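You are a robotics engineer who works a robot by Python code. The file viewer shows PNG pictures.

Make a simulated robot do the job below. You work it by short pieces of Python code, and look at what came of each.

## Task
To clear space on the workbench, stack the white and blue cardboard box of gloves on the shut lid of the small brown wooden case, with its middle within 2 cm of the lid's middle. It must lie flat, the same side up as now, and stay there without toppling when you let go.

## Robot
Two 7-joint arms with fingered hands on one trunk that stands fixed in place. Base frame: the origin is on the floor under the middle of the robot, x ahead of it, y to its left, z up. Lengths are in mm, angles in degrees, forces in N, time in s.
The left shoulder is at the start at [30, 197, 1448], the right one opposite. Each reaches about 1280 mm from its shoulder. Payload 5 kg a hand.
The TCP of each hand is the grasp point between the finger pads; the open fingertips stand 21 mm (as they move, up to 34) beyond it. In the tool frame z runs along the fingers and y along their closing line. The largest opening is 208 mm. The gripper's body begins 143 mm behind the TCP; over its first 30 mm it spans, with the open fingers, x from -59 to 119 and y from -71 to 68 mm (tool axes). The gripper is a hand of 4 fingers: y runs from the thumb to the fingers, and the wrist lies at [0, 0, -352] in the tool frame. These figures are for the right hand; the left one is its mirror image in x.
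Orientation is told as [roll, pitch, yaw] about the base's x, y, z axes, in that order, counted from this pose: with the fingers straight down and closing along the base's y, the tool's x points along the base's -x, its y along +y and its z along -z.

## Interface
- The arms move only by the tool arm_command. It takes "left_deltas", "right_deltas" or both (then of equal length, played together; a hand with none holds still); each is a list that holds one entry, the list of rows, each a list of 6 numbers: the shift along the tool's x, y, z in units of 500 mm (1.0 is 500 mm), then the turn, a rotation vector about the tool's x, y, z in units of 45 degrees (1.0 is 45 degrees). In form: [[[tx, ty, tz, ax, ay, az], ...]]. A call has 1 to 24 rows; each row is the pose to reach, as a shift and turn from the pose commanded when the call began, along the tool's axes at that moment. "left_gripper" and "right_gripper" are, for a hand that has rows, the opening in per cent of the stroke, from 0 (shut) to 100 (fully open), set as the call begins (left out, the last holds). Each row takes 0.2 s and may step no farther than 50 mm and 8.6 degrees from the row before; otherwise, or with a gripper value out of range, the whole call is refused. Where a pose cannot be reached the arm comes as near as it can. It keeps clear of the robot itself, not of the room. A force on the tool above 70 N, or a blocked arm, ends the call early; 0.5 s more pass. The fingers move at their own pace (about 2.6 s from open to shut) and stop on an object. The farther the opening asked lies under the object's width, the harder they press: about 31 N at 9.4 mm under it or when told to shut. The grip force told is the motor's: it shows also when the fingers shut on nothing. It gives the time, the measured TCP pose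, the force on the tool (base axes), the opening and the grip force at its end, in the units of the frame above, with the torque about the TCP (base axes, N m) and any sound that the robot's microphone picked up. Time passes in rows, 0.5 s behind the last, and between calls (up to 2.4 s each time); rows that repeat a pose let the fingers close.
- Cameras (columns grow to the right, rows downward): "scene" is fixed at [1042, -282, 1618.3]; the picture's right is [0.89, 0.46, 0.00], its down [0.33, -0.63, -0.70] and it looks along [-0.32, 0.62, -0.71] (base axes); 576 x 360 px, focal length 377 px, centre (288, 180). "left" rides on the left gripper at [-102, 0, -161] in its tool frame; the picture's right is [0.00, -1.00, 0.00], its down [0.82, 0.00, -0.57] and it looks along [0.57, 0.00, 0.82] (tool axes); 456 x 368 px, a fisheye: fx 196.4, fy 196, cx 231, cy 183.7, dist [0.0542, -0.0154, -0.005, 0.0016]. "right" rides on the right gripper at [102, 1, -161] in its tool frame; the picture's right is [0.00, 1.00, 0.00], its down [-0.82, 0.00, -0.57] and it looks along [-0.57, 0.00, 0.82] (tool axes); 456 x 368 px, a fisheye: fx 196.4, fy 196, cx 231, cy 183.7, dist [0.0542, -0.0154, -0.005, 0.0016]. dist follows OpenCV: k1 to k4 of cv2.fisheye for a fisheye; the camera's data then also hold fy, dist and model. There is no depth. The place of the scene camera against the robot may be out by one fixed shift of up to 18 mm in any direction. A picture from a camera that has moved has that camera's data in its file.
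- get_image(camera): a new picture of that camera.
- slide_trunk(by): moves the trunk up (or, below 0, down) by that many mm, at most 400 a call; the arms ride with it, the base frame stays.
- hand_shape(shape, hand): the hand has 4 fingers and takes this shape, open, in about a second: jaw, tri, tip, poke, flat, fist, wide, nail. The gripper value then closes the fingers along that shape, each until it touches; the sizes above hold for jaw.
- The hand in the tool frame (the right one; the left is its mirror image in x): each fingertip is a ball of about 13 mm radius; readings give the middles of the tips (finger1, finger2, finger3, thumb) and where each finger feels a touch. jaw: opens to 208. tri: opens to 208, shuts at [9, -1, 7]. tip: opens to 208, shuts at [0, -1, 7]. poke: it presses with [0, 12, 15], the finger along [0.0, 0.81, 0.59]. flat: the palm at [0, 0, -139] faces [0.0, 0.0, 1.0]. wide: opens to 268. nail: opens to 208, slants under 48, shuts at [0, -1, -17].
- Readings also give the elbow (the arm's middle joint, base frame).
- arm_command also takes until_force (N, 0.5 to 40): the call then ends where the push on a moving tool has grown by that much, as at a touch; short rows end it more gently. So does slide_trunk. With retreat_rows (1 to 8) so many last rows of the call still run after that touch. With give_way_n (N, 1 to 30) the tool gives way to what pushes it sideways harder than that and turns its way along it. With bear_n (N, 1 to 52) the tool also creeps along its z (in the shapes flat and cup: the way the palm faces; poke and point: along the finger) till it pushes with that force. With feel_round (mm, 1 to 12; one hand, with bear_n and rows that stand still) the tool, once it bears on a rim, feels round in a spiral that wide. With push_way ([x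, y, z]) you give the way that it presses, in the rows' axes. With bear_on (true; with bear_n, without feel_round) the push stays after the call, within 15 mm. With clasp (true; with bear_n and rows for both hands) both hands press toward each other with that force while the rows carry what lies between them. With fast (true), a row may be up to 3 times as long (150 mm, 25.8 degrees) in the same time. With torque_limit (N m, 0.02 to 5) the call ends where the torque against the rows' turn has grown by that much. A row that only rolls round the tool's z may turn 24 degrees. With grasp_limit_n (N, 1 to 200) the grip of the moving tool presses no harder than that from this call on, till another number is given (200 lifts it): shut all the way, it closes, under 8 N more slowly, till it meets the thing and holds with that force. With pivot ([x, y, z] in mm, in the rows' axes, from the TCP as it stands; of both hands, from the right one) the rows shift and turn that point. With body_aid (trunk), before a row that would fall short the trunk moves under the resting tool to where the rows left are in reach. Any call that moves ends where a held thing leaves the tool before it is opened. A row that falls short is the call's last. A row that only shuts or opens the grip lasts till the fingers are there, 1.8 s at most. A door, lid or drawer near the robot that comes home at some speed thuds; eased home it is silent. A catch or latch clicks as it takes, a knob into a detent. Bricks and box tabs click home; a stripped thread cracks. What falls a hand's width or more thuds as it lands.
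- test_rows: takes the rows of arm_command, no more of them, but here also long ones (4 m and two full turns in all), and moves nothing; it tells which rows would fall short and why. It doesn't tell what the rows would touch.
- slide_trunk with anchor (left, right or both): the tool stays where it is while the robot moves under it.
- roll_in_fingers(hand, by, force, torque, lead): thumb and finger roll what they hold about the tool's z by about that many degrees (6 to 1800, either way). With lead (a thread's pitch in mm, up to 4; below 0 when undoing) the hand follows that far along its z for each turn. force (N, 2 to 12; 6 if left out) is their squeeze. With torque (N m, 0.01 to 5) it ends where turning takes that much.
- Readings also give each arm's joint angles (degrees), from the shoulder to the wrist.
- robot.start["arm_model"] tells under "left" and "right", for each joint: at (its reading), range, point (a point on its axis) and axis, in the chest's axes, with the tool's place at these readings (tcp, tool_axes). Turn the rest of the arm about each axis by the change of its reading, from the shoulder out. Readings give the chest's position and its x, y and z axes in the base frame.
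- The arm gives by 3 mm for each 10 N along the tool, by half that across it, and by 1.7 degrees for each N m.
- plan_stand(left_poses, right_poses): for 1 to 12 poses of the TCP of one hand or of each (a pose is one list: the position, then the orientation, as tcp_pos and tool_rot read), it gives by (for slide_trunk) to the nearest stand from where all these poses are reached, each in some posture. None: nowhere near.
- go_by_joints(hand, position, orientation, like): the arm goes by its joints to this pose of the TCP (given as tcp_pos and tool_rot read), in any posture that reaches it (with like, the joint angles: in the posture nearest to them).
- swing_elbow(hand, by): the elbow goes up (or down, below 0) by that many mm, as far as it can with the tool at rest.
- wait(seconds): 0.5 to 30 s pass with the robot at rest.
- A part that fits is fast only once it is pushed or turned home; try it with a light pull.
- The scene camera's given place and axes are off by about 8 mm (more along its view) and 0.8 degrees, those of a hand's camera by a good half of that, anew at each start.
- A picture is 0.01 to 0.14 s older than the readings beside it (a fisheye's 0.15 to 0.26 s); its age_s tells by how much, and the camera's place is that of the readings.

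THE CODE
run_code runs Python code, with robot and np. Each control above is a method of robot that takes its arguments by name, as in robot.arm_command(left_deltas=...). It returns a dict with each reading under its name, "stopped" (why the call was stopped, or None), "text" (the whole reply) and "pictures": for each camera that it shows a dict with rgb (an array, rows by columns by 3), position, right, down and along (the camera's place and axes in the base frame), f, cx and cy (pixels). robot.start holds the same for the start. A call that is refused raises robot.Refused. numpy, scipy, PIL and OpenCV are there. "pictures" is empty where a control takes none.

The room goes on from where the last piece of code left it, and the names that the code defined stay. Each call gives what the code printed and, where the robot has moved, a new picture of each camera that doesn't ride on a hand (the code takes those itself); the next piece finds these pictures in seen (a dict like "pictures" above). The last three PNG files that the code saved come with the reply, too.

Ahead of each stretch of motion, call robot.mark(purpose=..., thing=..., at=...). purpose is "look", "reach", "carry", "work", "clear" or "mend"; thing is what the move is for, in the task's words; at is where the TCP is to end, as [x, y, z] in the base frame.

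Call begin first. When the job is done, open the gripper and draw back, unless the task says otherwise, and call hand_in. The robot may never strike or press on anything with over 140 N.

Request:
begin()

```text
The code runs in /workdir/runs/start0.
clock: 0.0
left_tcp_pos: [638.0, 440.7, 1225.4]
left_tool_rot: [-0.1, 0.1, 0.0]
left_wrist_force: [0.2, 0.4, 0.5]
left_ft_torque: [0.02, 0.04, 0.01]
left_grip_width: 207.8
left_grip_force: 0.0
left_shape: jaw
left_fingertips: [[-36.6, 117.1, 7.8], [0.4, 117.0, 8.2], [37.1, 117.2, 8.6], [0.5, -120.0, 5.7]]
left_joint angles: [5.7, 24.9, -14.3, 99.2, -16.8, 51.2, 81.6]
left_elbow: [266.6, 372.9, 1826.3]
right_tcp_pos: [751.3, -49.2, 1191.5]
right_tool_rot: [0.0, 0.1, 0.0]
right_wrist_force: [0.5, 0.5, -0.2]
right_ft_torque: [-0.01, 0.02, -0.03]
right_grip_width: 208.0
right_grip_force: 0.1
right_shape: jaw
right_fingertips: [[36.7, 116.4, 9.0], [0.2, 116.3, 9.2], [-36.6, 115.6, 8.6], [-0.7, -118.3, 5.4]]
right_joint angles: [-7.7, 46.3, 9.0, 85.0, -31.0, 58.2, -57.1]
right_elbow: [401.9, -244.2, 1749.6]
trunk travel left (down, up): [-300.0, 190.0]
chest position: [6.3, 1.1, 1445.6]
chest axes: [[1.0, 0.0, -0.0043], [0.0, 1.0, -0.0013], [0.0043, 0.0013, 1.0]]
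at 0 s; pictures: scene
```

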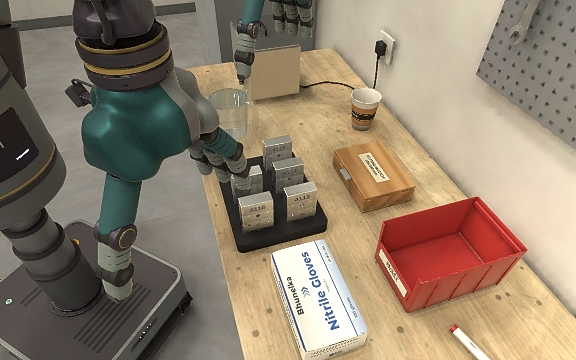

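```python
from PIL import Image
import cv2, json
print(robot.start.keys())
print(robot.start['arm_model'])
def save(p,name,s=2):
    im=Image.fromarray(p['rgb']); im=im.resize((im.width*s,im.height*s),Image.LANCZOS); im.save(name)
P0={}
for c in ['scene','left','right']:
    r=robot.get_image(camera=c)
    p=r['pictures'][c]; P0[c]=p
    print(c,{k:v for k,v in p.items() if k!='rgb'})
    save(p,c+'0.png',3 if c=='scene' else 2)
```

```text
dict_keys(['stopped', 'text', 'clock', 'left_tcp_pos', 'left_tool_rot', 'left_wrist_force', 'left_ft_torque', 'left_grip_width', 'left_grip_force', 'left_shape', 'left_fingertips', 'left_joint angles', 'left_elbow', 'right_tcp_pos', 'right_tool_rot', 'right_wrist_force', 'right_ft_torque', 'right_grip_width', 'right_grip_force', 'right_shape', 'right_fingertips', 'right_joint angles', 'right_elbow', 'trunk travel left (down, up)', 'chest position', 'chest axes', 'pictures', 'arm_model'])
{'left': {'at': [5.71, 24.87, -14.26, 99.18, -16.77, 51.18, 81.56], 'range': [[-129.0, 129.0], [-84.0, 118.0], [-147.0, 147.0], [2.0, 147.0], [-164.0, 164.0], [-115.0, 115.0], [-172.0, 172.0]], 'point': [[24.5, 134.2, -165.2], [23.8, 195.0, 2.1], [83.4, 245.2, 122.7], [259.0, 369.6, 382.8], [392.1, 402.0, 327.4], [625.0, 436.6, 141.0], [625.5, 436.7, 71.0]], 'axis': [[-0.004, 0.3417, 0.9398], [-0.098, 0.9351, -0.3404], [-0.4148, -0.3493, -0.8402], [-0.3179, 0.9208, -0.2259], [-0.7755, -0.1154, 0.6208], [-0.147, 0.9891, 0.0003], [-0.0076, -0.0014, 1.0]], 'slides': [False, False, False, False, False, False, False], 'tcp': [627.6, 437.1, -211.2], 'tool_axes': [[-1.0, -0.0001, -0.0076], [-0.0001, 1.0, 0.0014], [0.0076, 0.0014, -1.0]]}, 'right': {'at': [-7.71, 46.3, 9.04, 85.01, -30.98, 58.19, -57.05], 'range': [[-129.0, 129.0], [-84.0, 118.0], [-147.0, 147.0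], [2.0, 147.0], [-164.0, 164.0], [-115.0, 115.0], [-172.0, 172.0]], 'point': [[24.5, -137.5, -165.6], [23.8, -198.7, 1.6], [126.2, -219.8, 99.9], [393.5, -248.3, 304.2], [523.0, -190.9, 262.3], [738.3, -51.9, 105.9], [738.9, -51.7, 35.9]], 'axis': [[0.004, 0.3441, -0.9389], [-0.1356, 0.9305, 0.3404], [0.7135, -0.1467, 0.6851], [-0.2419, 0.8661, 0.4374], [0.7171, 0.4632, -0.5208], [-0.5439, 0.8392, -0.0025], [0.0076, 0.002, -1.0]], 'slides': [False, False, False, False, False, False, False], 'tcp': [741.0, -51.2, -246.3], 'tool_axes': [[-1.0, 0.0001, -0.0076], [0.0, 1.0, 0.002], [0.0076, 0.002, -1.0]]}}
scene {'position': array([1042. , -282. , 1618.3]), 'right': array([0.8874, 0.4611, 0.    ]), 'down': array([ 0.3296, -0.6343, -0.6993]), 'along': array([-0.3224,  0.6206, -0.7148]), 'f': 377.0, 'cx': 288.0, 'cy': 180.0, 'age_s': 0.02}
left {'position': array([ 740.6,  440.8, 1386.1]), 'right': array([ 3.7e-03, -1.0e+00,  4.0e-04]), 'down': array([-0.8204, -0.0028,  0.5719]), 'along': array([-0.5719, -0.0025, -0.8204]), 'f': 196.4, 'cx': 231.0, 'cy': 183.7, 'fy': 196.0, 'dist': array([ 0.0542, -0.0154, -0.005 ,  0.0016]), 'model': 'fisheye', 'age_s': 0.204}
right {'position': array([ 651.4,  -46.6, 1352.1]), 'right': array([ 0.0072,  1.    , -0.0014]), 'down': array([ 0.8213, -0.0051,  0.5704]), 'along': array([ 0.5704, -0.0053, -0.8213]), 'f': 196.4, 'cx': 231.0, 'cy': 183.7, 'fy': 196.0, 'dist': array([ 0.0542, -0.0154, -0.005 ,  0.0016]), 'model': 'fisheye', 'age_s': 0.204}
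at 0 s; pictures: scene0.png, left0.png, right0.png
```

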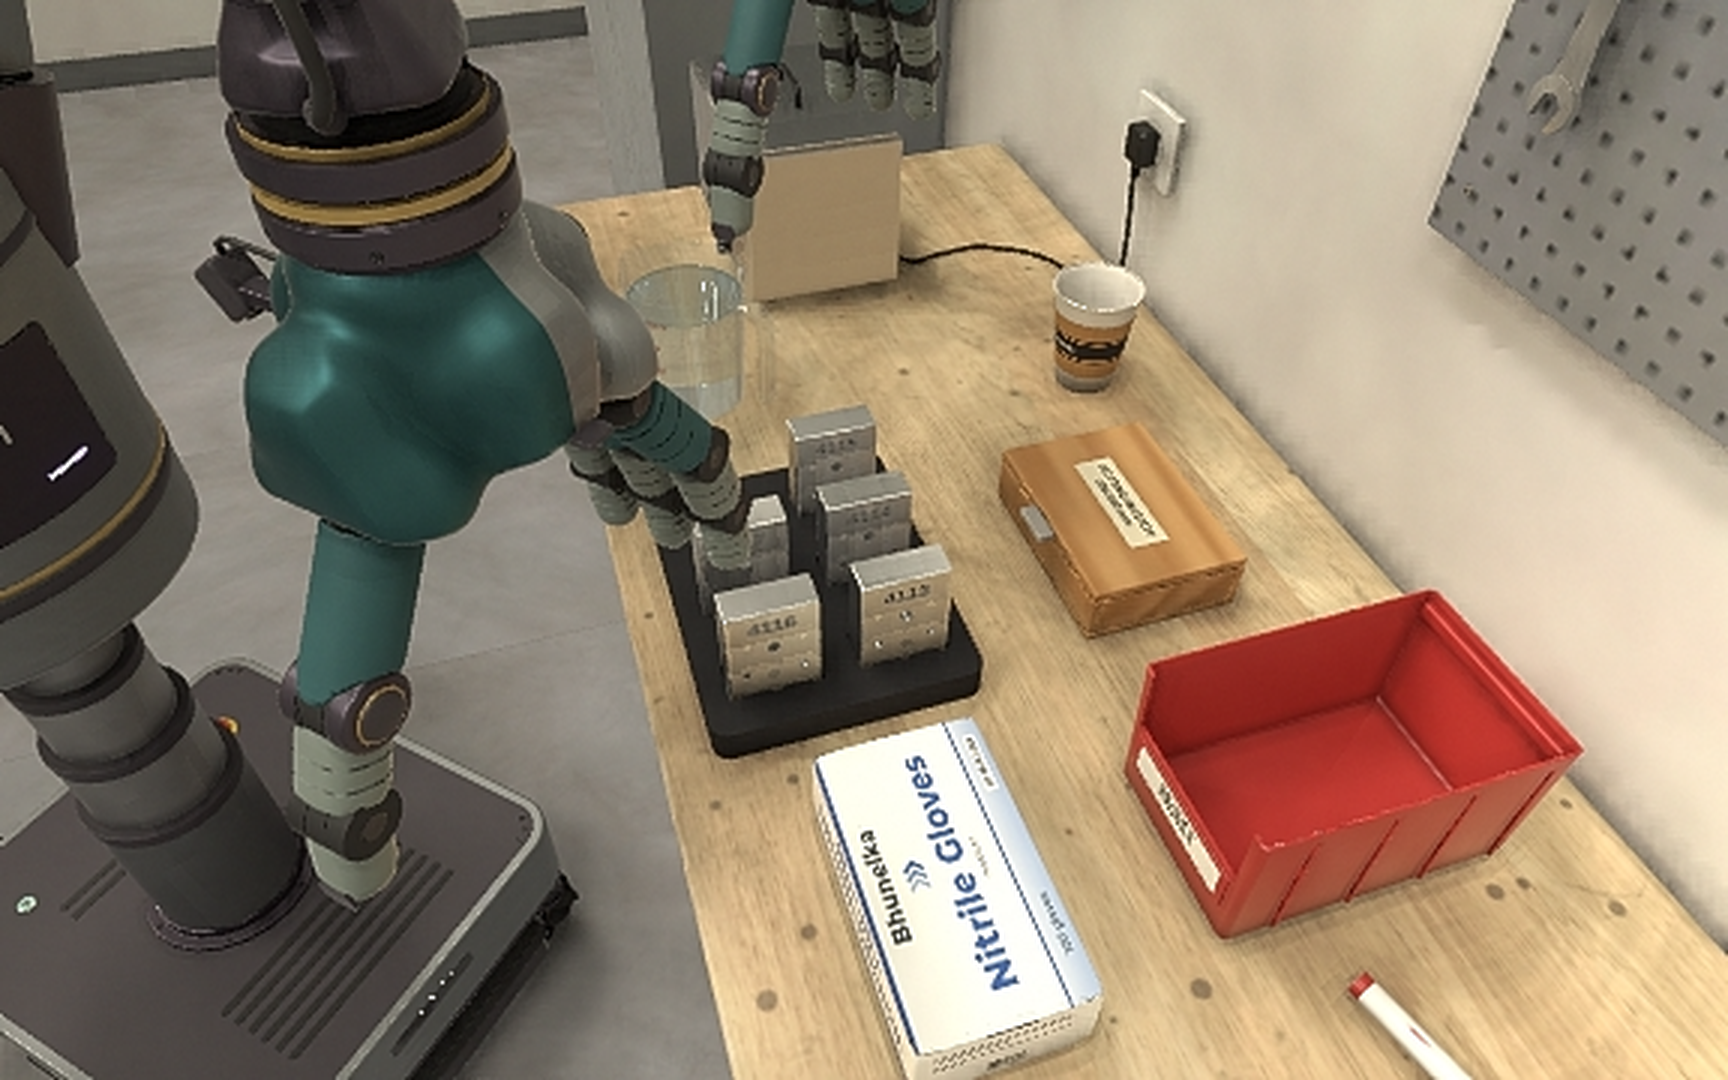

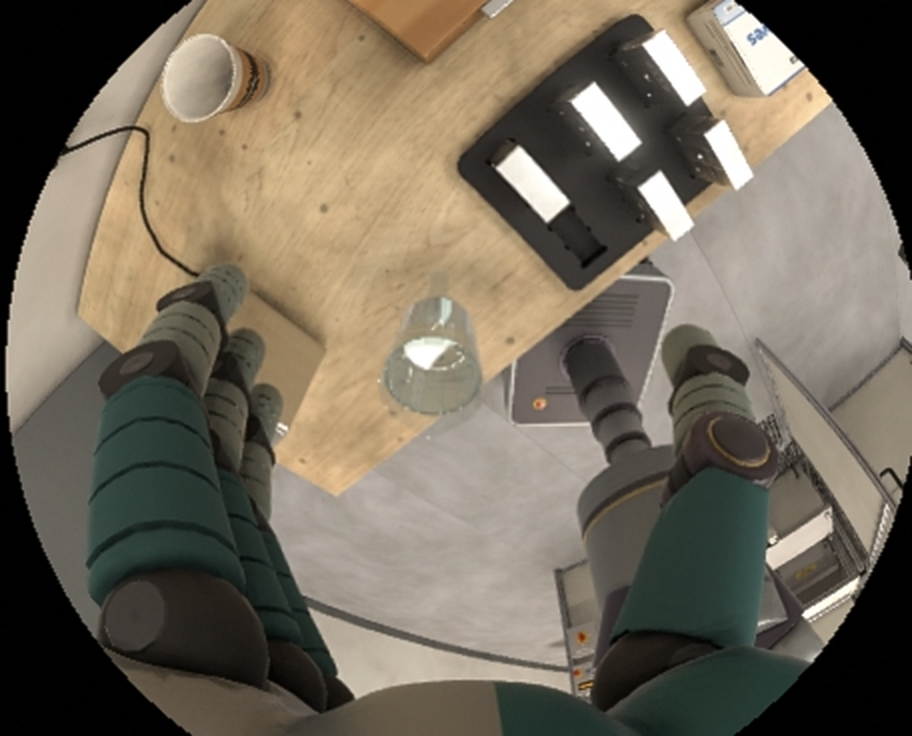

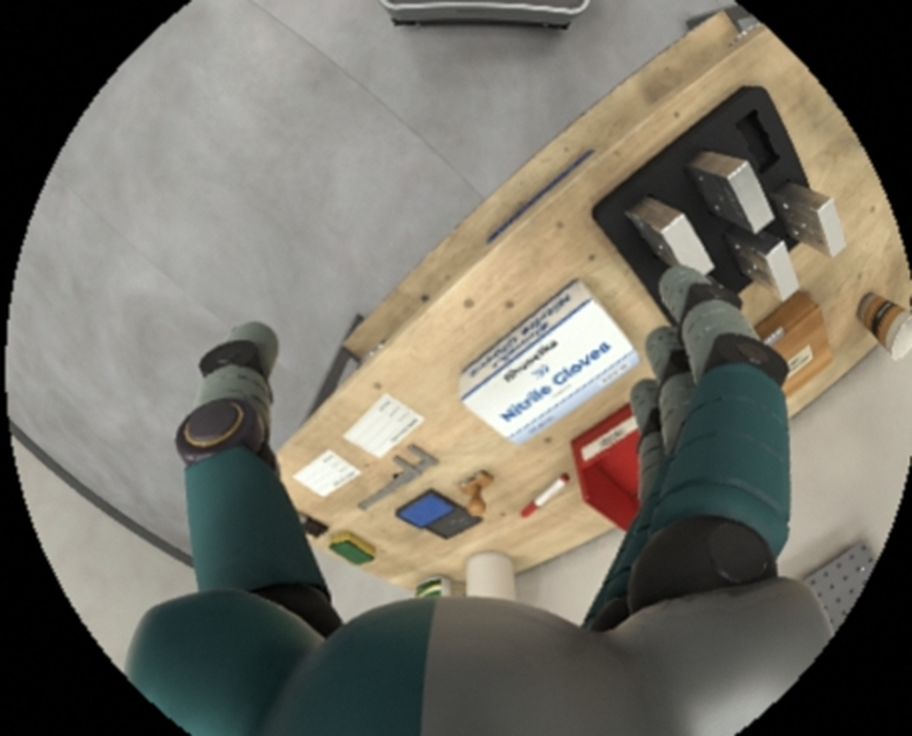

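```python
from PIL import ImageDraw
def crop(p,box,name,s=8,pts=None,step=10):
    im=Image.fromarray(p['rgb']).crop(box)
    im=im.resize((im.width*s,im.height*s),Image.BICUBIC)
    d=ImageDraw.Draw(im)
    for u in range((box[0]//step+1)*step,box[2],step):
        x=(u-box[0]+0.5)*s; d.line([(x,0),(x,8)],fill=(255,0,0)); d.text((x+2,8),str(u),fill=(255,0,0))
    for v in range((box[1]//step+1)*step,box[3],step):
        y=(v-box[1]+0.5)*s; d.line([(0,y),(8,y)],fill=(255,0,0)); d.text((10,y-4),str(v),fill=(255,0,0))
    if pts is not None:
        for (u,v) in pts:
            x=(u-box[0]+0.5)*s;y=(v-box[1]+0.5)*s
            d.ellipse([x-3,y-3,x+3,y+3],outline=(255,0,255))
    im.save(name)
crop(P0['scene'],(255,225,385,360),'a.png',8)
crop(P0['scene'],(320,125,430,225),'b.png',10)
crop(P0['right'],(215,125,335,235),'c.png',9)
```

```text
at 0 s; pictures: a.png, b.png, c.png
```

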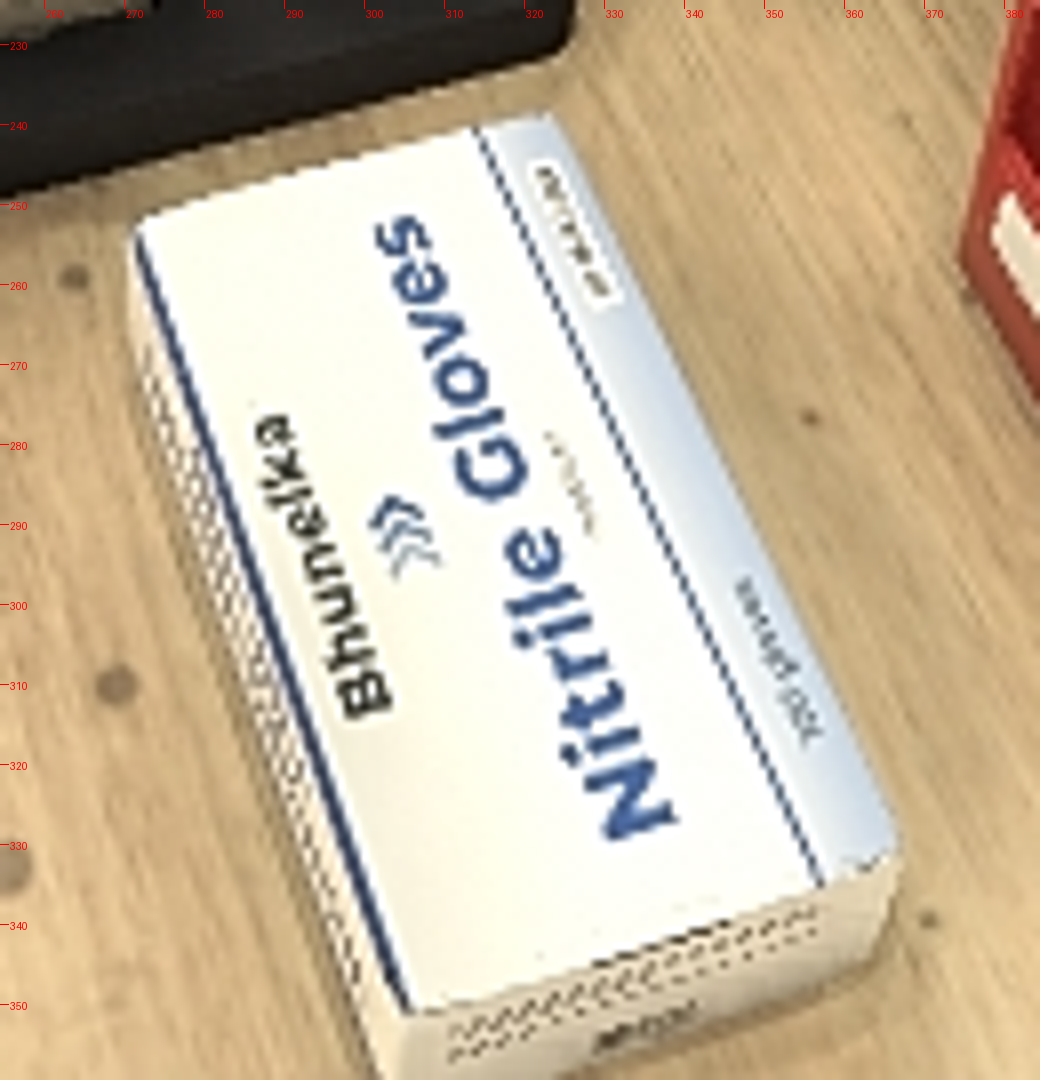

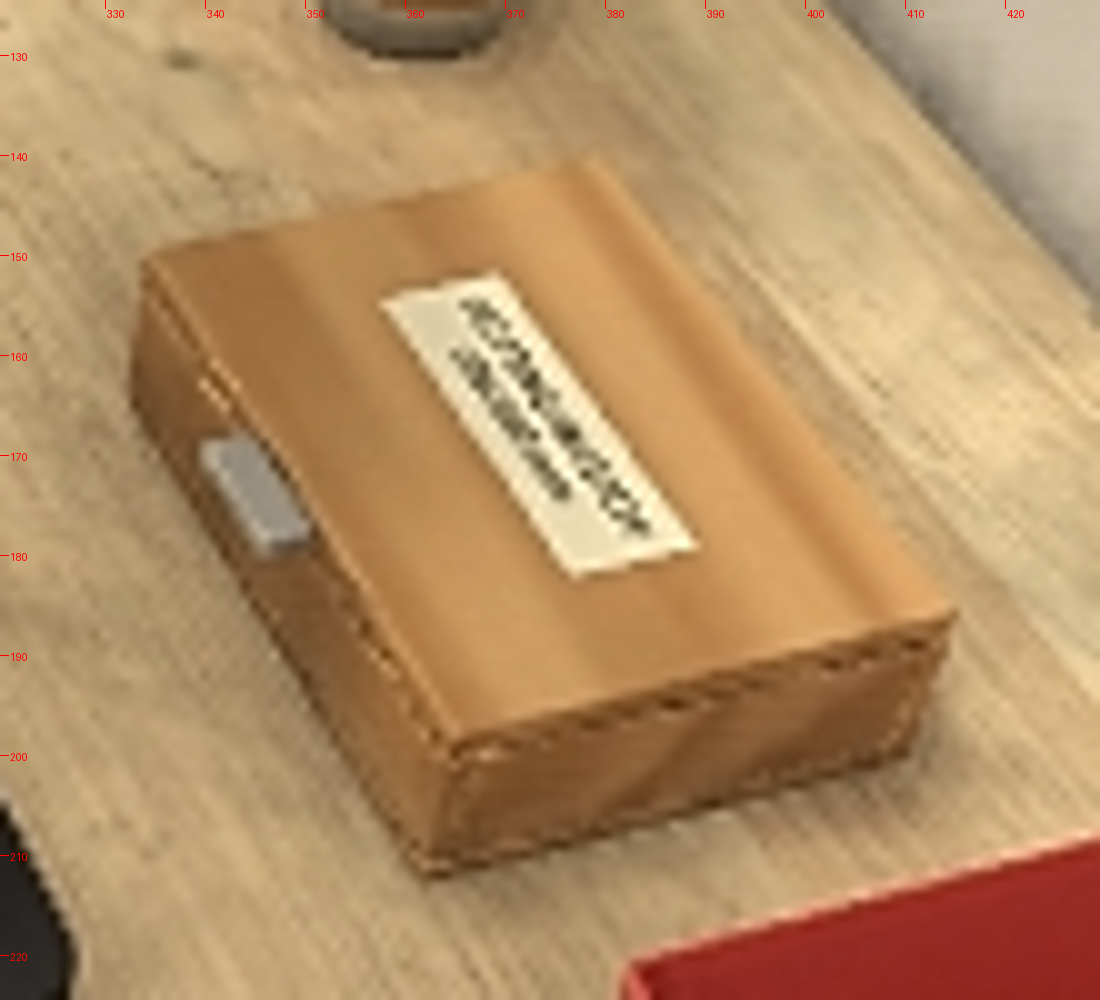

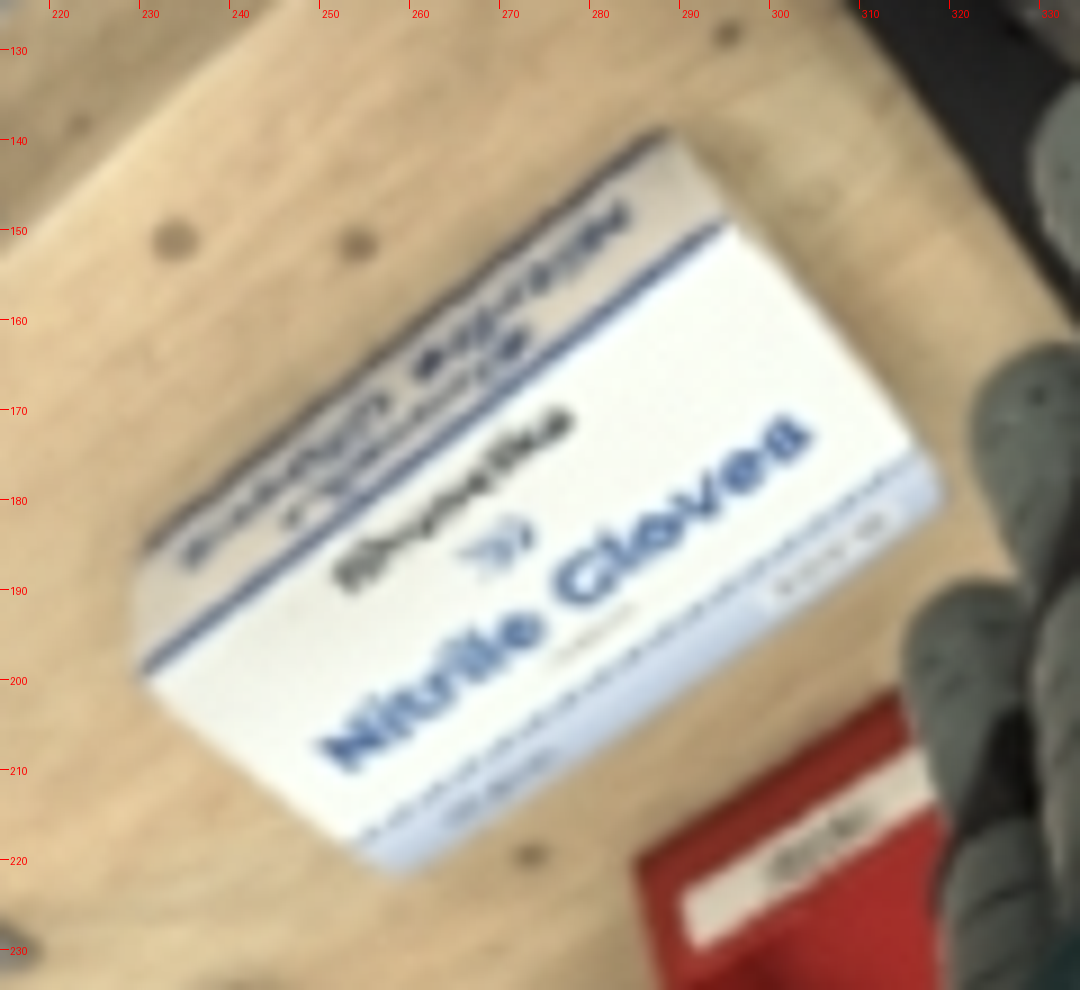

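```python
def ray(p,u,v):
    if p.get('model')=='fisheye':
        x=(u-p['cx'])/p['f']; y=(v-p['cy'])/p['fy']; td=np.hypot(x,y); k=p['dist']; t=td
        for i in range(20):
            f=t*(1+k[0]*t**2+k[1]*t**4+k[2]*t**6+k[3]*t**8)-td
            t-=f/(1+3*k[0]*t**2+5*k[1]*t**4+7*k[2]*t**6+9*k[3]*t**8)
        c=np.array([np.sin(t)*x/td,np.sin(t)*y/td,np.cos(t)])
    else:
        c=np.array([(u-p['cx'])/p['f'],(v-p['cy'])/p['f'],1.])
    d=c[0]*np.array(p['right'])+c[1]*np.array(p['down'])+c[2]*np.array(p['along'])
    return np.array(p['position'],float),d/np.linalg.norm(d)
def proj(p,X):
    d=np.array(X,float)-p['position']; c=np.array([d@p['right'],d@p['down'],d@p['along']])
    if p.get('model')=='fisheye':
        r=np.hypot(c[0],c[1]); t=np.arctan2(r,c[2]); k=p['dist']
        td=t*(1+k[0]*t**2+k[1]*t**4+k[2]*t**6+k[3]*t**8)
        return np.array([p['cx']+p['f']*td*c[0]/r,p['cy']+p['fy']*td*c[1]/r])
    return np.array([p['cx']+p['f']*c[0]/c[2],p['cy']+p['f']*c[1]/c[2]])
def tri(obs):
    A=np.zeros((3,3));b=np.zeros(3);rs=[ray(*o) for o in obs]
    for o,d in rs:
        M=np.eye(3)-np.outer(d,d);A+=M;b+=M@o
    X=np.linalg.solve(A,b)
    return X,[round(float(np.linalg.norm(np.cross(X-o,d))),1) for o,d in rs]
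def onz(p,u,v,z):
    o,d=ray(p,u,v);return o+d*(z-o[2])/d[2]
np.set_printoptions(precision=1,suppress=True)
S,L,R=P0['scene'],P0['left'],P0['right']
pairs={'A':((271,252.5),(295.5,148.5)),'B':((323,238.3),(320,179.5)),'C':((367.5,330.5),(258,223)),'D':((305.3,351.5),(229.5,199.8)),
'k1':((263.8,259),(295.4,128.2)),'k2':((269,310),(254.1,151.7)),'k3':((255.3,333),(233.9,151.2)),'k4':((400,329),(273.4,219.5))}
for k,(a,b) in pairs.items(): print(k,*tri([(S,*a),(R,*b)]))
crop(L,(160,0,290,60),'a.png',8)
crop(R,(360,130,440,215),'b.png',11)
crop(L,(330,0,430,70),'c.png',10)
```

```text
A [817.5  83.4 979.5] [5.3, 5.3]
B [895.7 160.  981.8] [4.0, 4.0]
C [1040.4   20.8  978.6] [3.5, 3.5]
D [961.1 -57.1 973.2] [4.4, 4.4]
k1 [791.3  95.9 920.7] [6.3, 6.3]
k2 [856.9   2.7 914.5] [5.8, 5.8]
k3 [856.3 -47.4 912.2] [6.4, 6.4]
k4 [1093.5   81.6  914.3] [3.2, 3.2]
at 0 s; pictures: a.png, b.png, c.png
```

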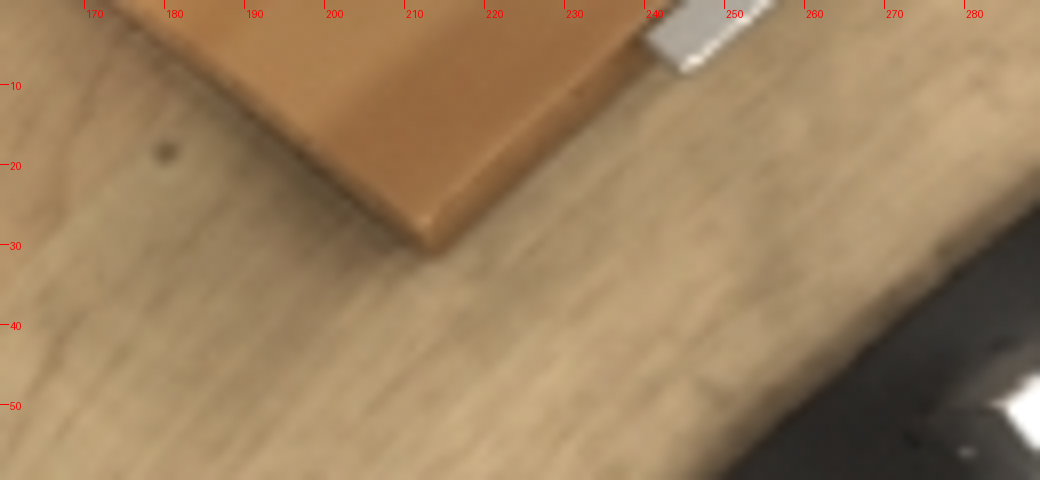

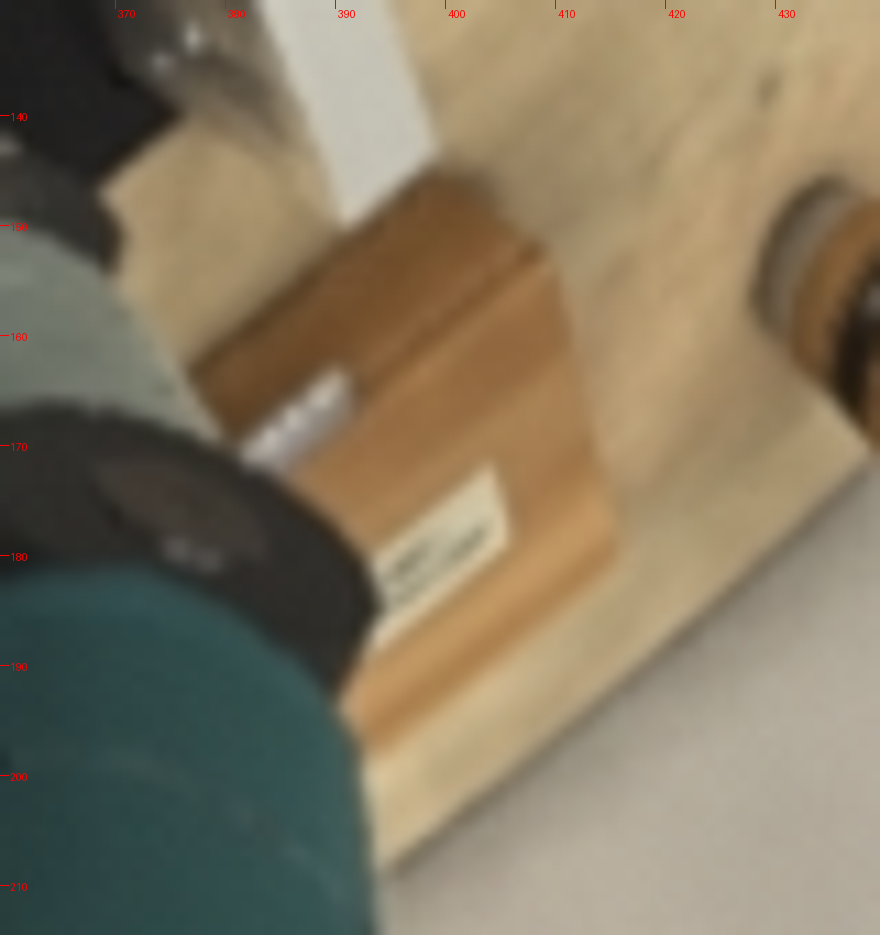

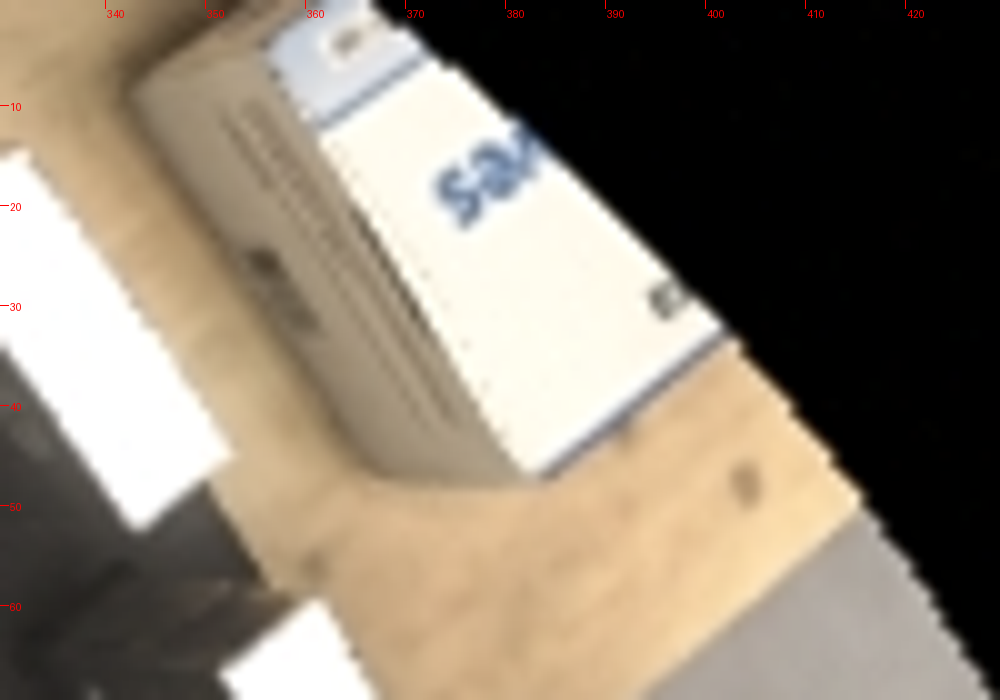

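```python
print('A',*tri([(L,382.5,48),(R,295.5,148.5)]), *tri([(L,382.5,48),(S,271,252.5)]))
print('B',*tri([(L,355.7,4),(R,320,179.5)]),*tri([(L,355.7,4),(S,323,238.3)]))
print('k1',*tri([(L,360.7,56),(R,295.4,128.2)]))
print('k2',*tri([(L,392,42.5),(R,254.1,151.7)]))
print('k3',*tri([(L,404,47.8),(R,233.9,151.2)]))
print('E',*tri([(L,212.6,27.5),(R,409.3,153)]),*tri([(L,212.6,27.5),(S,333.7,150)]),*tri([(R,409.3,153),(S,333.7,150)]))
print('F',*tri([(R,416.2,180.5),(S,378.5,140)]))
print('lab',*tri([(R,404.5,171.5),(S,357.3,154.5)]),*tri([(R,406,178.5),(S,369,151.5)]))
crop(S,(195,110,335,260),'a.png',7)
crop(L,(220,0,385,155),'b.png',7)
crop(R,(285,30,435,165),'c.png',7)
```

```text
A [826.5  94.6 963.9] [0.1, 0.1] [819.2  89.5 962.5] [8.4, 8.4]
B [911.5 176.4 961.1] [0.1, 0.1] [900.8 173.5 963. ] [10.7, 10.7]
k1 [799.6 110.4 897.9] [1.5, 1.5]
k2 [865.9   9.8 901. ] [0.0, 0.0]
k3 [866.  -41.6 899.7] [0.7, 0.7]
E [820.4 476.7 947.5] [4.9, 4.9] [805.  472.  942.3] [12.7, 12.7] [808.7 422.3 984.8] [3.8, 3.8]
F [897.5 515.3 983.6] [3.9, 3.9]
lab [867.6 436.6 982.7] [4.1, 4.1] [890.8 458.6 983.8] [3.1, 3.1]
at 0 s; pictures: a.png, b.png, c.png
```

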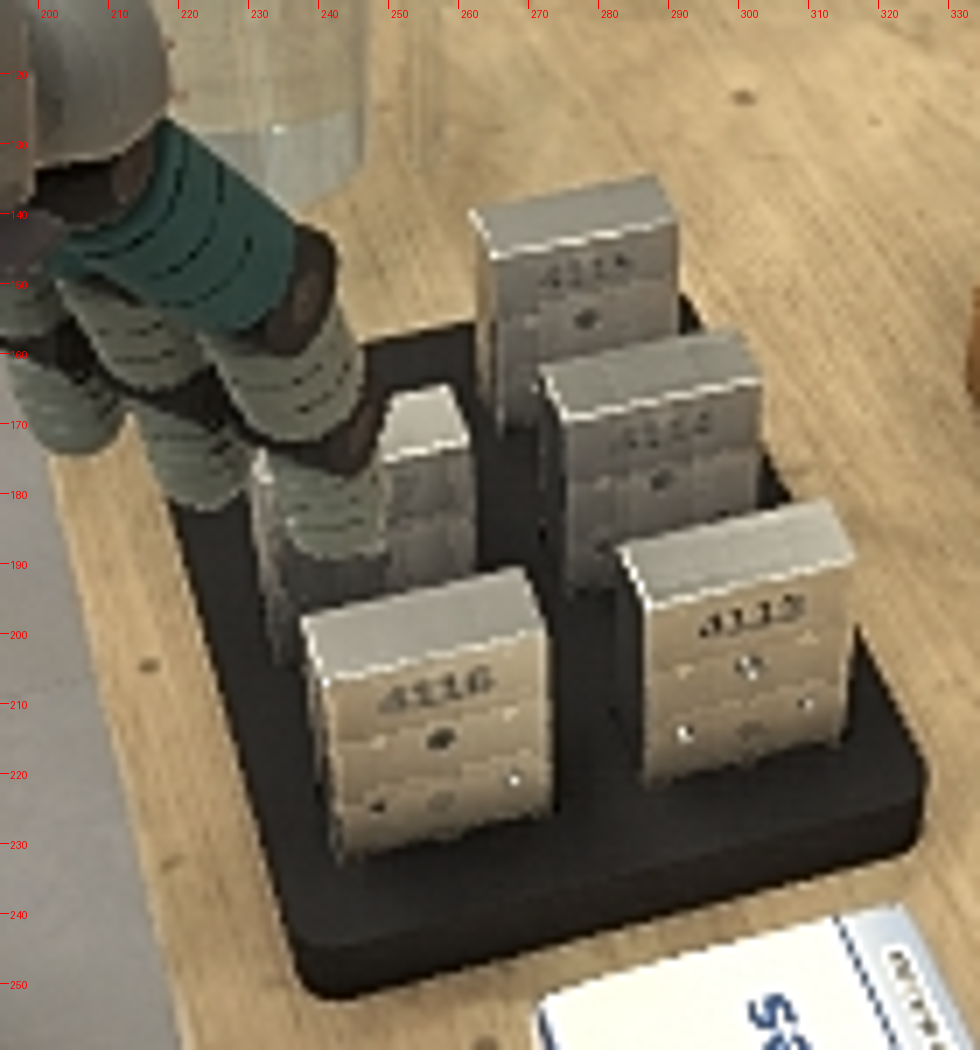

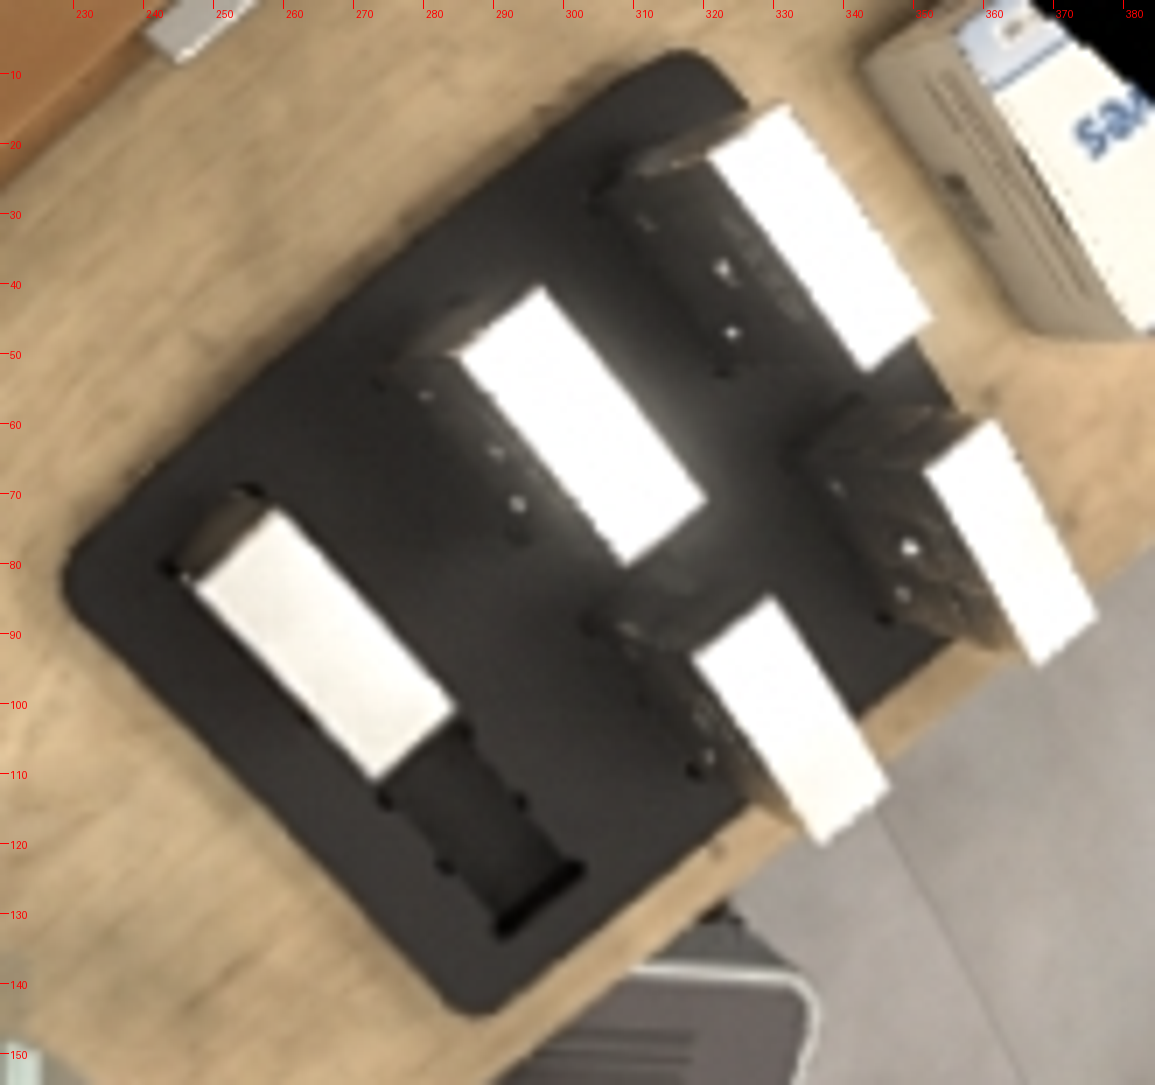

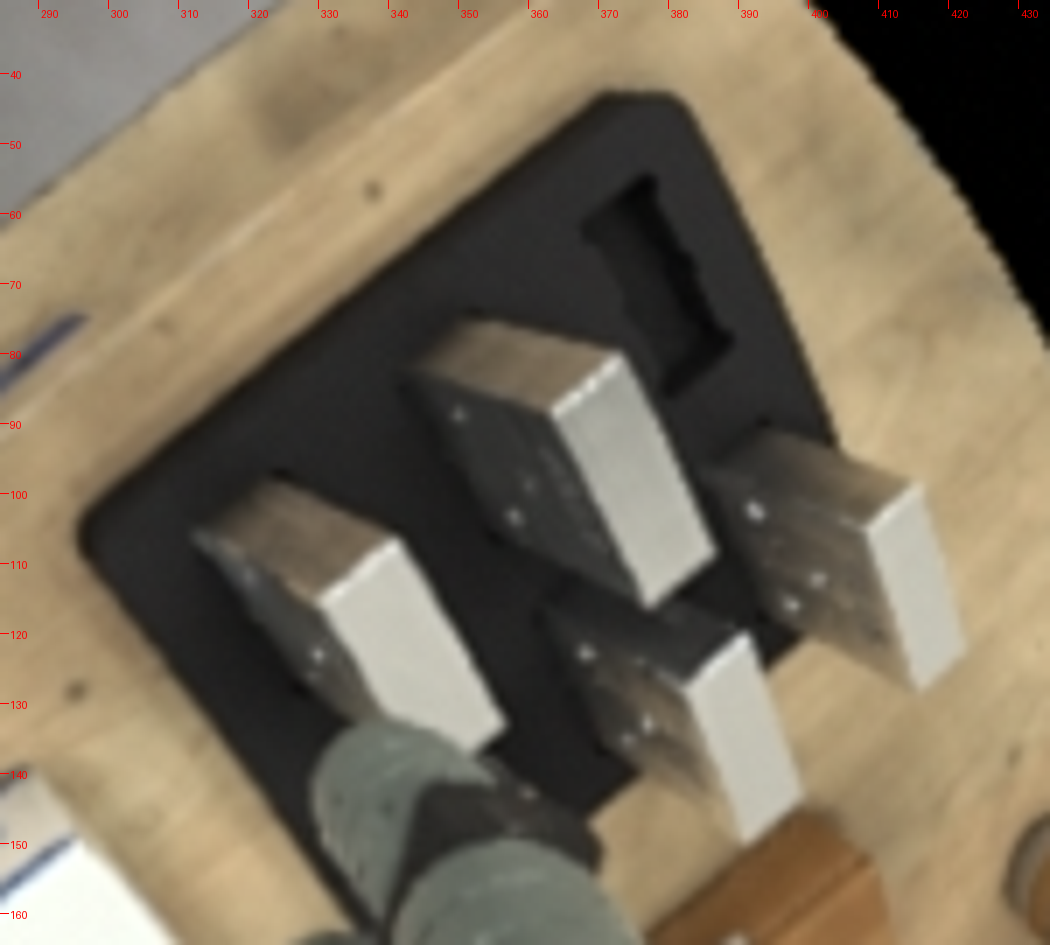

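```python
from scipy.optimize import least_squares
from scipy.spatial.transform import Rotation as Rot
# free points: name -> (height class, {cam:(u,v)})
pts={
'16fn':('blk',{'S':(240.8,206.5),'L':(376.5,87.5),'R':(330,115)}),
'16ff':('blk',{'S':(237.7,197.8),'L':(368,94.7),'R':(341.3,106.2)}),
'16bf':('blk',{'S':(269,190.5),'L':(351.7,66.5),'R':(357,133.3)}),
'16bn':('blk',{'S':(272.5,199),'L':(361.3,59.3)}),
'13fn':('blk',{'S':(287,196),'L':(352.7,45)}),
'13ff':('blk',{'S':(282.5,187.8),'L':(343.3,52.6)}),
'13bf':('blk',{'S':(312,180.8),'L':(320.8,21.7)}),
'13bn':('blk',{'S':(316.5,189),'L':(331.5,14)}),
'14fn':('blk',{'S':(275.3,168.8),'L':(320.5,70.7),'R':(382.3,127.5)}),
'14ff':('blk',{'S':(271.5,162),'L':(309,80.3),'R':(391,119.8)}),
'14bf':('blk',{'S':(299.5,156),'L':(285,50),'R':(399.3,143.5)}),
'14bn':('blk',{'S':(303,162.8),'L':(296.8,40.3),'R':(391,150.3)}),
'15fn':('blk',{'S':(265,146),'L':(284.7,100.6),'R':(408.3,105.2)}),
'15ff':('blk',{'S':(261.8,139.5),'L':(273,111),'R':(415.8,98.3)}),
'15bf':('blk',{'S':(288,134.3),'L':(247.3,83),'R':(422.5,122.3)}),
'15bn':('blk',{'S':(291.5,140.5),'L':(258.8,72),'R':(416,128.3)}),
'Xbf':('blk',{'S':(258.5,164.5),'L':(318.3,93.3),'R':(386.8,108.5)}),
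'Xbn':('blk',{'S':(261.5,172),'L':(329.8,84.7),'R':(377.2,116.4)}),
'Xfn':('blk',{'L':(346.7,111.8),'R':(363.3,88.5)}),
'Xff':('blk',{'L':(337,120.2),'R':(373.3,79.8)}),
'k1':('tab',{'S':(263.8,259),'R':(295.4,128.2),'L':(360.7,56)}),
'k2':('tab',{'S':(269,310),'R':(254.1,151.7)}),
'k3':('tab',{'S':(255.3,333),'R':(233.9,151.2),'L':(404,47.8)}),
'k4':('tab',{'S':(400,329),'R':(273.4,219.5)}),
'k5':('tab',{'S':(215.8,204.5),'R':(337.8,56.6),'L':(321.7,121)}),
'k6':('tab',{'S':(300.7,123.3),'L':(161.7,104.3)}),
'k7':('tab',{'S':(337.3,130.3),'L':(180.1,18.4),'R':(429.3,137.5)}),
'lab1':('lid',{'R':(404.5,171.5),'S':(357.3,154.5)}),
'lab2':('lid',{'R':(406,178.5),'S':(369,151.5)}),
}
# box corners: (sign along length, sign along width, top?) 
boxobs=[((-1,-1,1),{'S':(271,252.5),'R':(295.5,148.5),'L':(382.5,48)}),
((-1,1,1),{'S':(323,238.3),'R':(320,179.5),'L':(355.7,4)}),
((1,1,1),{'S':(367.5,330.5),'R':(258,223)}),
((1,-1,1),{'S':(305.3,351.5),'R':(229.5,199.8)}),
((-1,-1,0),{'R':(288.3,138.3),'L':(366,47)}),
((1,-1,0),{'R':(229.3,186.5)}),
((-1,1,0),{'L':(342.3,9)}),
((1,1,0),{'S':(363,344.5)})]
caseobs=[((-1,-1,1),{'S':(333.7,150),'L':(212.6,27.5),'R':(409.3,153)}),
((-1,1,1),{'S':(378.5,140),'R':(416.2,180.5)}),
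((1,1,1),{'S':(415,185.6)}),
((1,-1,1),{'S':(364.5,198.5)}),
((1,-1,0),{'S':(362,212.7)}),
((1,1,0),{'S':(410.3,200)}),
((-1,-1,0),{'S':(332.5,164.5),'L':(213.5,31.7)})]
cams={'S':S,'L':L,'R':R}
def adj(p,e):
    q=dict(p);Rm=Rot.from_rotvec(np.radians(e[3:6])).as_matrix()
    q['position']=p['position']+e[:3]
    for k in['right','down','along']: q[k]=Rm@p[k]
    return q
def corner(m,s,zt):
    cx,cy,a,l,w,z=m;a=np.radians(a)
    u=np.array([np.cos(a),np.sin(a)]);v=np.array([-u[1],u[0]])
    xy=np.array([cx,cy])+s[0]*l/2*u+s[1]*w/2*v
    return np.array([*xy,z if s[2] else zt])
names=list(pts)
def unpack(x):
    C={k:adj(cams[k],x[6*i:6*i+6]) for i,k in enumerate('SLR')}
    return C,x[18],x[19],x[20:26],x[26:32],x[32:].reshape(-1,2)
def res(x):
    C,zt,zb,bm,cm,XY=unpack(x);r=[]
    for n,xy in zip(names,XY):
        z={'blk':zb,'tab':zt,'lid':cm[5]}[pts[n][0]]
        for c,uv in pts[n][1].items(): r+=list((proj(C[c],[*xy,z])-uv)/0.5)
    for m,ob in((bm,boxobs),(cm,caseobs)):
        for s,o in ob:
            for c,uv in o.items(): r+=list((proj(C[c],corner(m,s,zt))-uv)/0.8)
    r+=list(x[0:3]/10)+list(x[3:6]/0.6)
    for i in(6,12): r+=list(x[i:i+3]/3)+list(x[i+3:i+6]/0.35)
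    return np.array(r)
x0=np.r_[np.zeros(18),900,1010,[940,55,-45,205,115,963],[915,420,-45,170,130,955],
  np.array([tri([(cams[c],*uv) for c,uv in pts[n][1].items()])[0][:2] for n in names]).ravel()]
sol=least_squares(res,x0,loss='soft_l1');x=sol.x
C,zt,zb,bm,cm,XY=unpack(x)
print('rms',np.sqrt(np.mean(res(x)**2)));print(np.round(x[:18].reshape(3,6),2).tolist());print('table',zt,'blk',zb);print('box',bm);print('case',cm)
cov=np.linalg.inv(sol.jac.T@sol.jac);print(np.sqrt(np.diag(cov))[18:32])
for n,xy in zip(names,XY):print(n,xy)
```

```text
rms 4.326503248367418
[[12.83, -4.09, 3.43, 0.76, -0.05, -0.36], [1.48, -1.14, -9.18, -0.2, 0.25, -0.04], [-2.77, 1.59, 4.91, -0.25, 0.21, 0.69]]
table 897.9979588131414 blk 1012.7428391502553
box [939.4  65.3 -44.8 209.9 116.6 962.5]
case [927.3 457.3 -44.5 188.  137.3 953.2]
[8.6 7.6 4.2 3.3 0.4 2.5 1.6 8.1 4.2 4.6 0.6 2.5 2.3 8.4]
16fn [728.  139.5]
16ff [708.4 159. ]
16bf [758.1 210. ]
16bn [777.3 190.1]
13fn [801.  213.2]
13ff [781.1 231.6]
13bf [830.5 282.3]
13bn [850.5 262.4]
14fn [738.  275.6]
14ff [717.2 295.4]
14bf [767.8 345.6]
14bn [787.5 325.6]
15fn [674.8 338.6]
15ff [653.8 358.9]
15bf [704.  409.1]
15bn [723.9 389.7]
Xbf [694.7 273.4]
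Xbn [714.8 252.3]
Xfn [665.6 202.2]
Xff [644.6 221.7]
k1 [795.9 113. ]
k2 [864.3  12.9]
k3 [863.7 -39.6]
k4 [1110.1   95.9]
k5 [607.2 197.8]
k6 [646.8 609.1]
k7 [796.  552.7]
lab1 [875.7 485.4]
lab2 [900.4 510.7]
at 0 s; pictures: none, as the robot has not moved
```

```python
def report(x):
    C,zt,zb,bm,cm,XY=unpack(x)
    for n,xy in zip(names,XY):
        z={'blk':zb,'tab':zt,'lid':cm[5]}[pts[n][0]]
        print(n,{c:np.round(proj(C[c],[*xy,z])-uv,1).tolist() for c,uv in pts[n][1].items()})
    for m,ob in((bm,boxobs),(cm,caseobs)):
        for s,o in ob:
            print(s,{c:np.round(proj(C[c],corner(m,s,zt))-uv,1).tolist() for c,uv in o.items()})
report(x)
```

```text
16fn {'S': [-0.3, 0.4], 'L': [-0.2, 0.1], 'R': [0.2, 0.3]}
16ff {'S': [-0.1, -0.1], 'L': [-0.4, 0.2], 'R': [-0.3, 0.3]}
16bf {'S': [-0.0, -0.2], 'L': [-0.1, -0.1], 'R': [-0.3, -0.1]}
16bn {'S': [-0.3, 0.2], 'L': [-0.2, -0.2]}
13fn {'S': [-0.2, -0.1], 'L': [-0.0, -0.2]}
13ff {'S': [0.1, -0.3], 'L': [0.2, 0.0]}
13bf {'S': [0.1, -0.3], 'L': [0.2, 0.0]}
13bn {'S': [0.0, 0.1], 'L': [-0.0, 0.0]}
14fn {'S': [-0.2, 0.7], 'L': [-0.2, 0.1], 'R': [0.1, 0.2]}
14ff {'S': [-0.1, -0.3], 'L': [0.2, -0.0], 'R': [0.2, 0.2]}
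14bf {'S': [-0.0, -0.1], 'L': [0.0, -0.2], 'R': [-0.1, -0.2]}
14bn {'S': [0.2, 0.5], 'L': [-0.1, 0.1], 'R': [0.1, -0.2]}
15fn {'S': [-0.1, 0.2], 'L': [0.0, -0.2], 'R': [0.2, -0.1]}
15ff {'S': [-0.1, -0.3], 'L': [0.1, -0.4], 'R': [0.2, -0.2]}
15bf {'S': [0.1, -0.2], 'L': [0.2, -0.1], 'R': [0.2, -0.1]}
15bn {'S': [0.1, -0.0], 'L': [0.0, 0.3], 'R': [-0.1, 0.3]}
Xbf {'S': [0.1, -0.2], 'L': [0.1, -0.0], 'R': [-0.0, -0.1]}
Xbn {'S': [0.1, 0.4], 'L': [-0.1, -0.2], 'R': [0.1, -0.4]}
Xfn {'L': [0.2, -0.2], 'R': [0.2, -0.2]}
Xff {'L': [-0.1, 0.1], 'R': [-0.1, 0.1]}
k1 {'S': [0.3, -0.0], 'R': [0.1, -0.0], 'L': [0.2, 0.2]}
k2 {'S': [-0.0, -0.0], 'R': [-0.0, 0.1]}
k3 {'S': [0.2, -0.2], 'R': [-0.2, 0.1], 'L': [0.2, 0.3]}
k4 {'S': [-0.1, -0.0], 'R': [-0.0, 0.3]}
k5 {'S': [0.3, 0.1], 'R': [0.1, -0.1], 'L': [0.2, 0.2]}
k6 {'S': [-0.3, -0.3], 'L': [-0.0, -0.3]}
k7 {'S': [-0.1, 16.7], 'L': [-0.5, 22.3], 'R': [-14.6, 5.0]}
lab1 {'R': [-0.3, -0.3], 'S': [0.2, -0.2]}
lab2 {'R': [0.1, -0.4], 'S': [0.2, 0.2]}
(-1, -1, 1) {'S': [0.0, -0.1], 'R': [-0.3, 0.3], 'L': [-0.1, 0.2]}
(-1, 1, 1) {'S': [0.3, 0.1], 'R': [0.1, 0.2], 'L': [-0.2, 0.3]}
(1, 1, 1) {'S': [0.1, 0.0], 'R': [0.2, -0.6]}
(1, -1, 1) {'S': [0.4, -0.1], 'R': [-0.1, 0.5]}
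(-1, -1, 0) {'R': [-0.1, -0.0], 'L': [0.7, 0.4]}
(1, -1, 0) {'R': [0.3, -0.5]}
(-1, 1, 0) {'L': [-1.0, -0.2]}
(1, 1, 0) {'S': [-0.7, 0.5]}
(-1, -1, 1) {'S': [0.3, -0.3], 'L': [-0.3, 0.2], 'R': [0.2, -0.3]}
(-1, 1, 1) {'S': [0.4, -0.1], 'R': [-0.3, -0.0]}
(1, 1, 1) {'S': [0.1, -0.2]}
(1, -1, 1) {'S': [0.7, -0.4]}
(1, -1, 0) {'S': [-0.2, 0.3]}
(1, 1, 0) {'S': [-0.4, 0.3]}
(-1, -1, 0) {'S': [-0.3, 0.0], 'L': [0.9, -0.2]}
at 0 s; pictures: none, as the robot has not moved
```

```python
i=names.index('k7');xs=np.delete(x,[32+2*i,33+2*i]);del pts['k7'];names=list(pts)
sol=least_squares(res,xs,loss='soft_l1');x=sol.x
C,zt,zb,bm,cm,XY=unpack(x)
print('rms',np.sqrt(np.mean(res(x)**2)));print(np.round(x[:18].reshape(3,6),2).tolist());print('table',zt,'blk',zb);print('box',bm);print('case',cm)
cov=np.linalg.inv(sol.jac.T@sol.jac);print(np.sqrt(np.diag(cov))[18:32])
def Rtool(rpy):
    return Rot.from_euler('xyz',rpy,degrees=True).as_matrix()@np.diag([-1.,1,-1])
st=robot.start
tips=[]
for h in('left','right'):
    Rm=Rtool(st[h+'_tool_rot'])
    for t in st[h+'_fingertips']:
        tips.append(np.array(st[h+'_tcp_pos'])+Rm@np.array(t))
crop(S,(80,0,330,310),'a.png',4,pts=[proj(C['S'],t) for t in tips])
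crop(S,(360,180,540,330),'b.png',6)
crop(R,(80,110,400,300),'c.png',4,pts=[proj(C['R'],t) for t in tips[4:]])
```

```text
rms 0.5120321634027435
[[11.15, -4.42, 2.69, 0.89, -0.12, -0.37], [0.98, -0.97, -8.88, -0.18, 0.21, -0.09], [-1.89, 1.43, 5.28, -0.15, 0.34, 0.8]]
table 898.4389308382595 blk 1013.4713809329496
box [938.8  66.1 -44.7 209.6 116.5 963.1]
case [926.7 458.4 -44.4 187.5 137.4 953.8]
[8.7 7.8 3.9 3.2 0.4 2.4 1.6 8.2 3.9 4.5 0.6 2.5 2.3 8.5]
at 0 s; pictures: a.png, b.png, c.png
```

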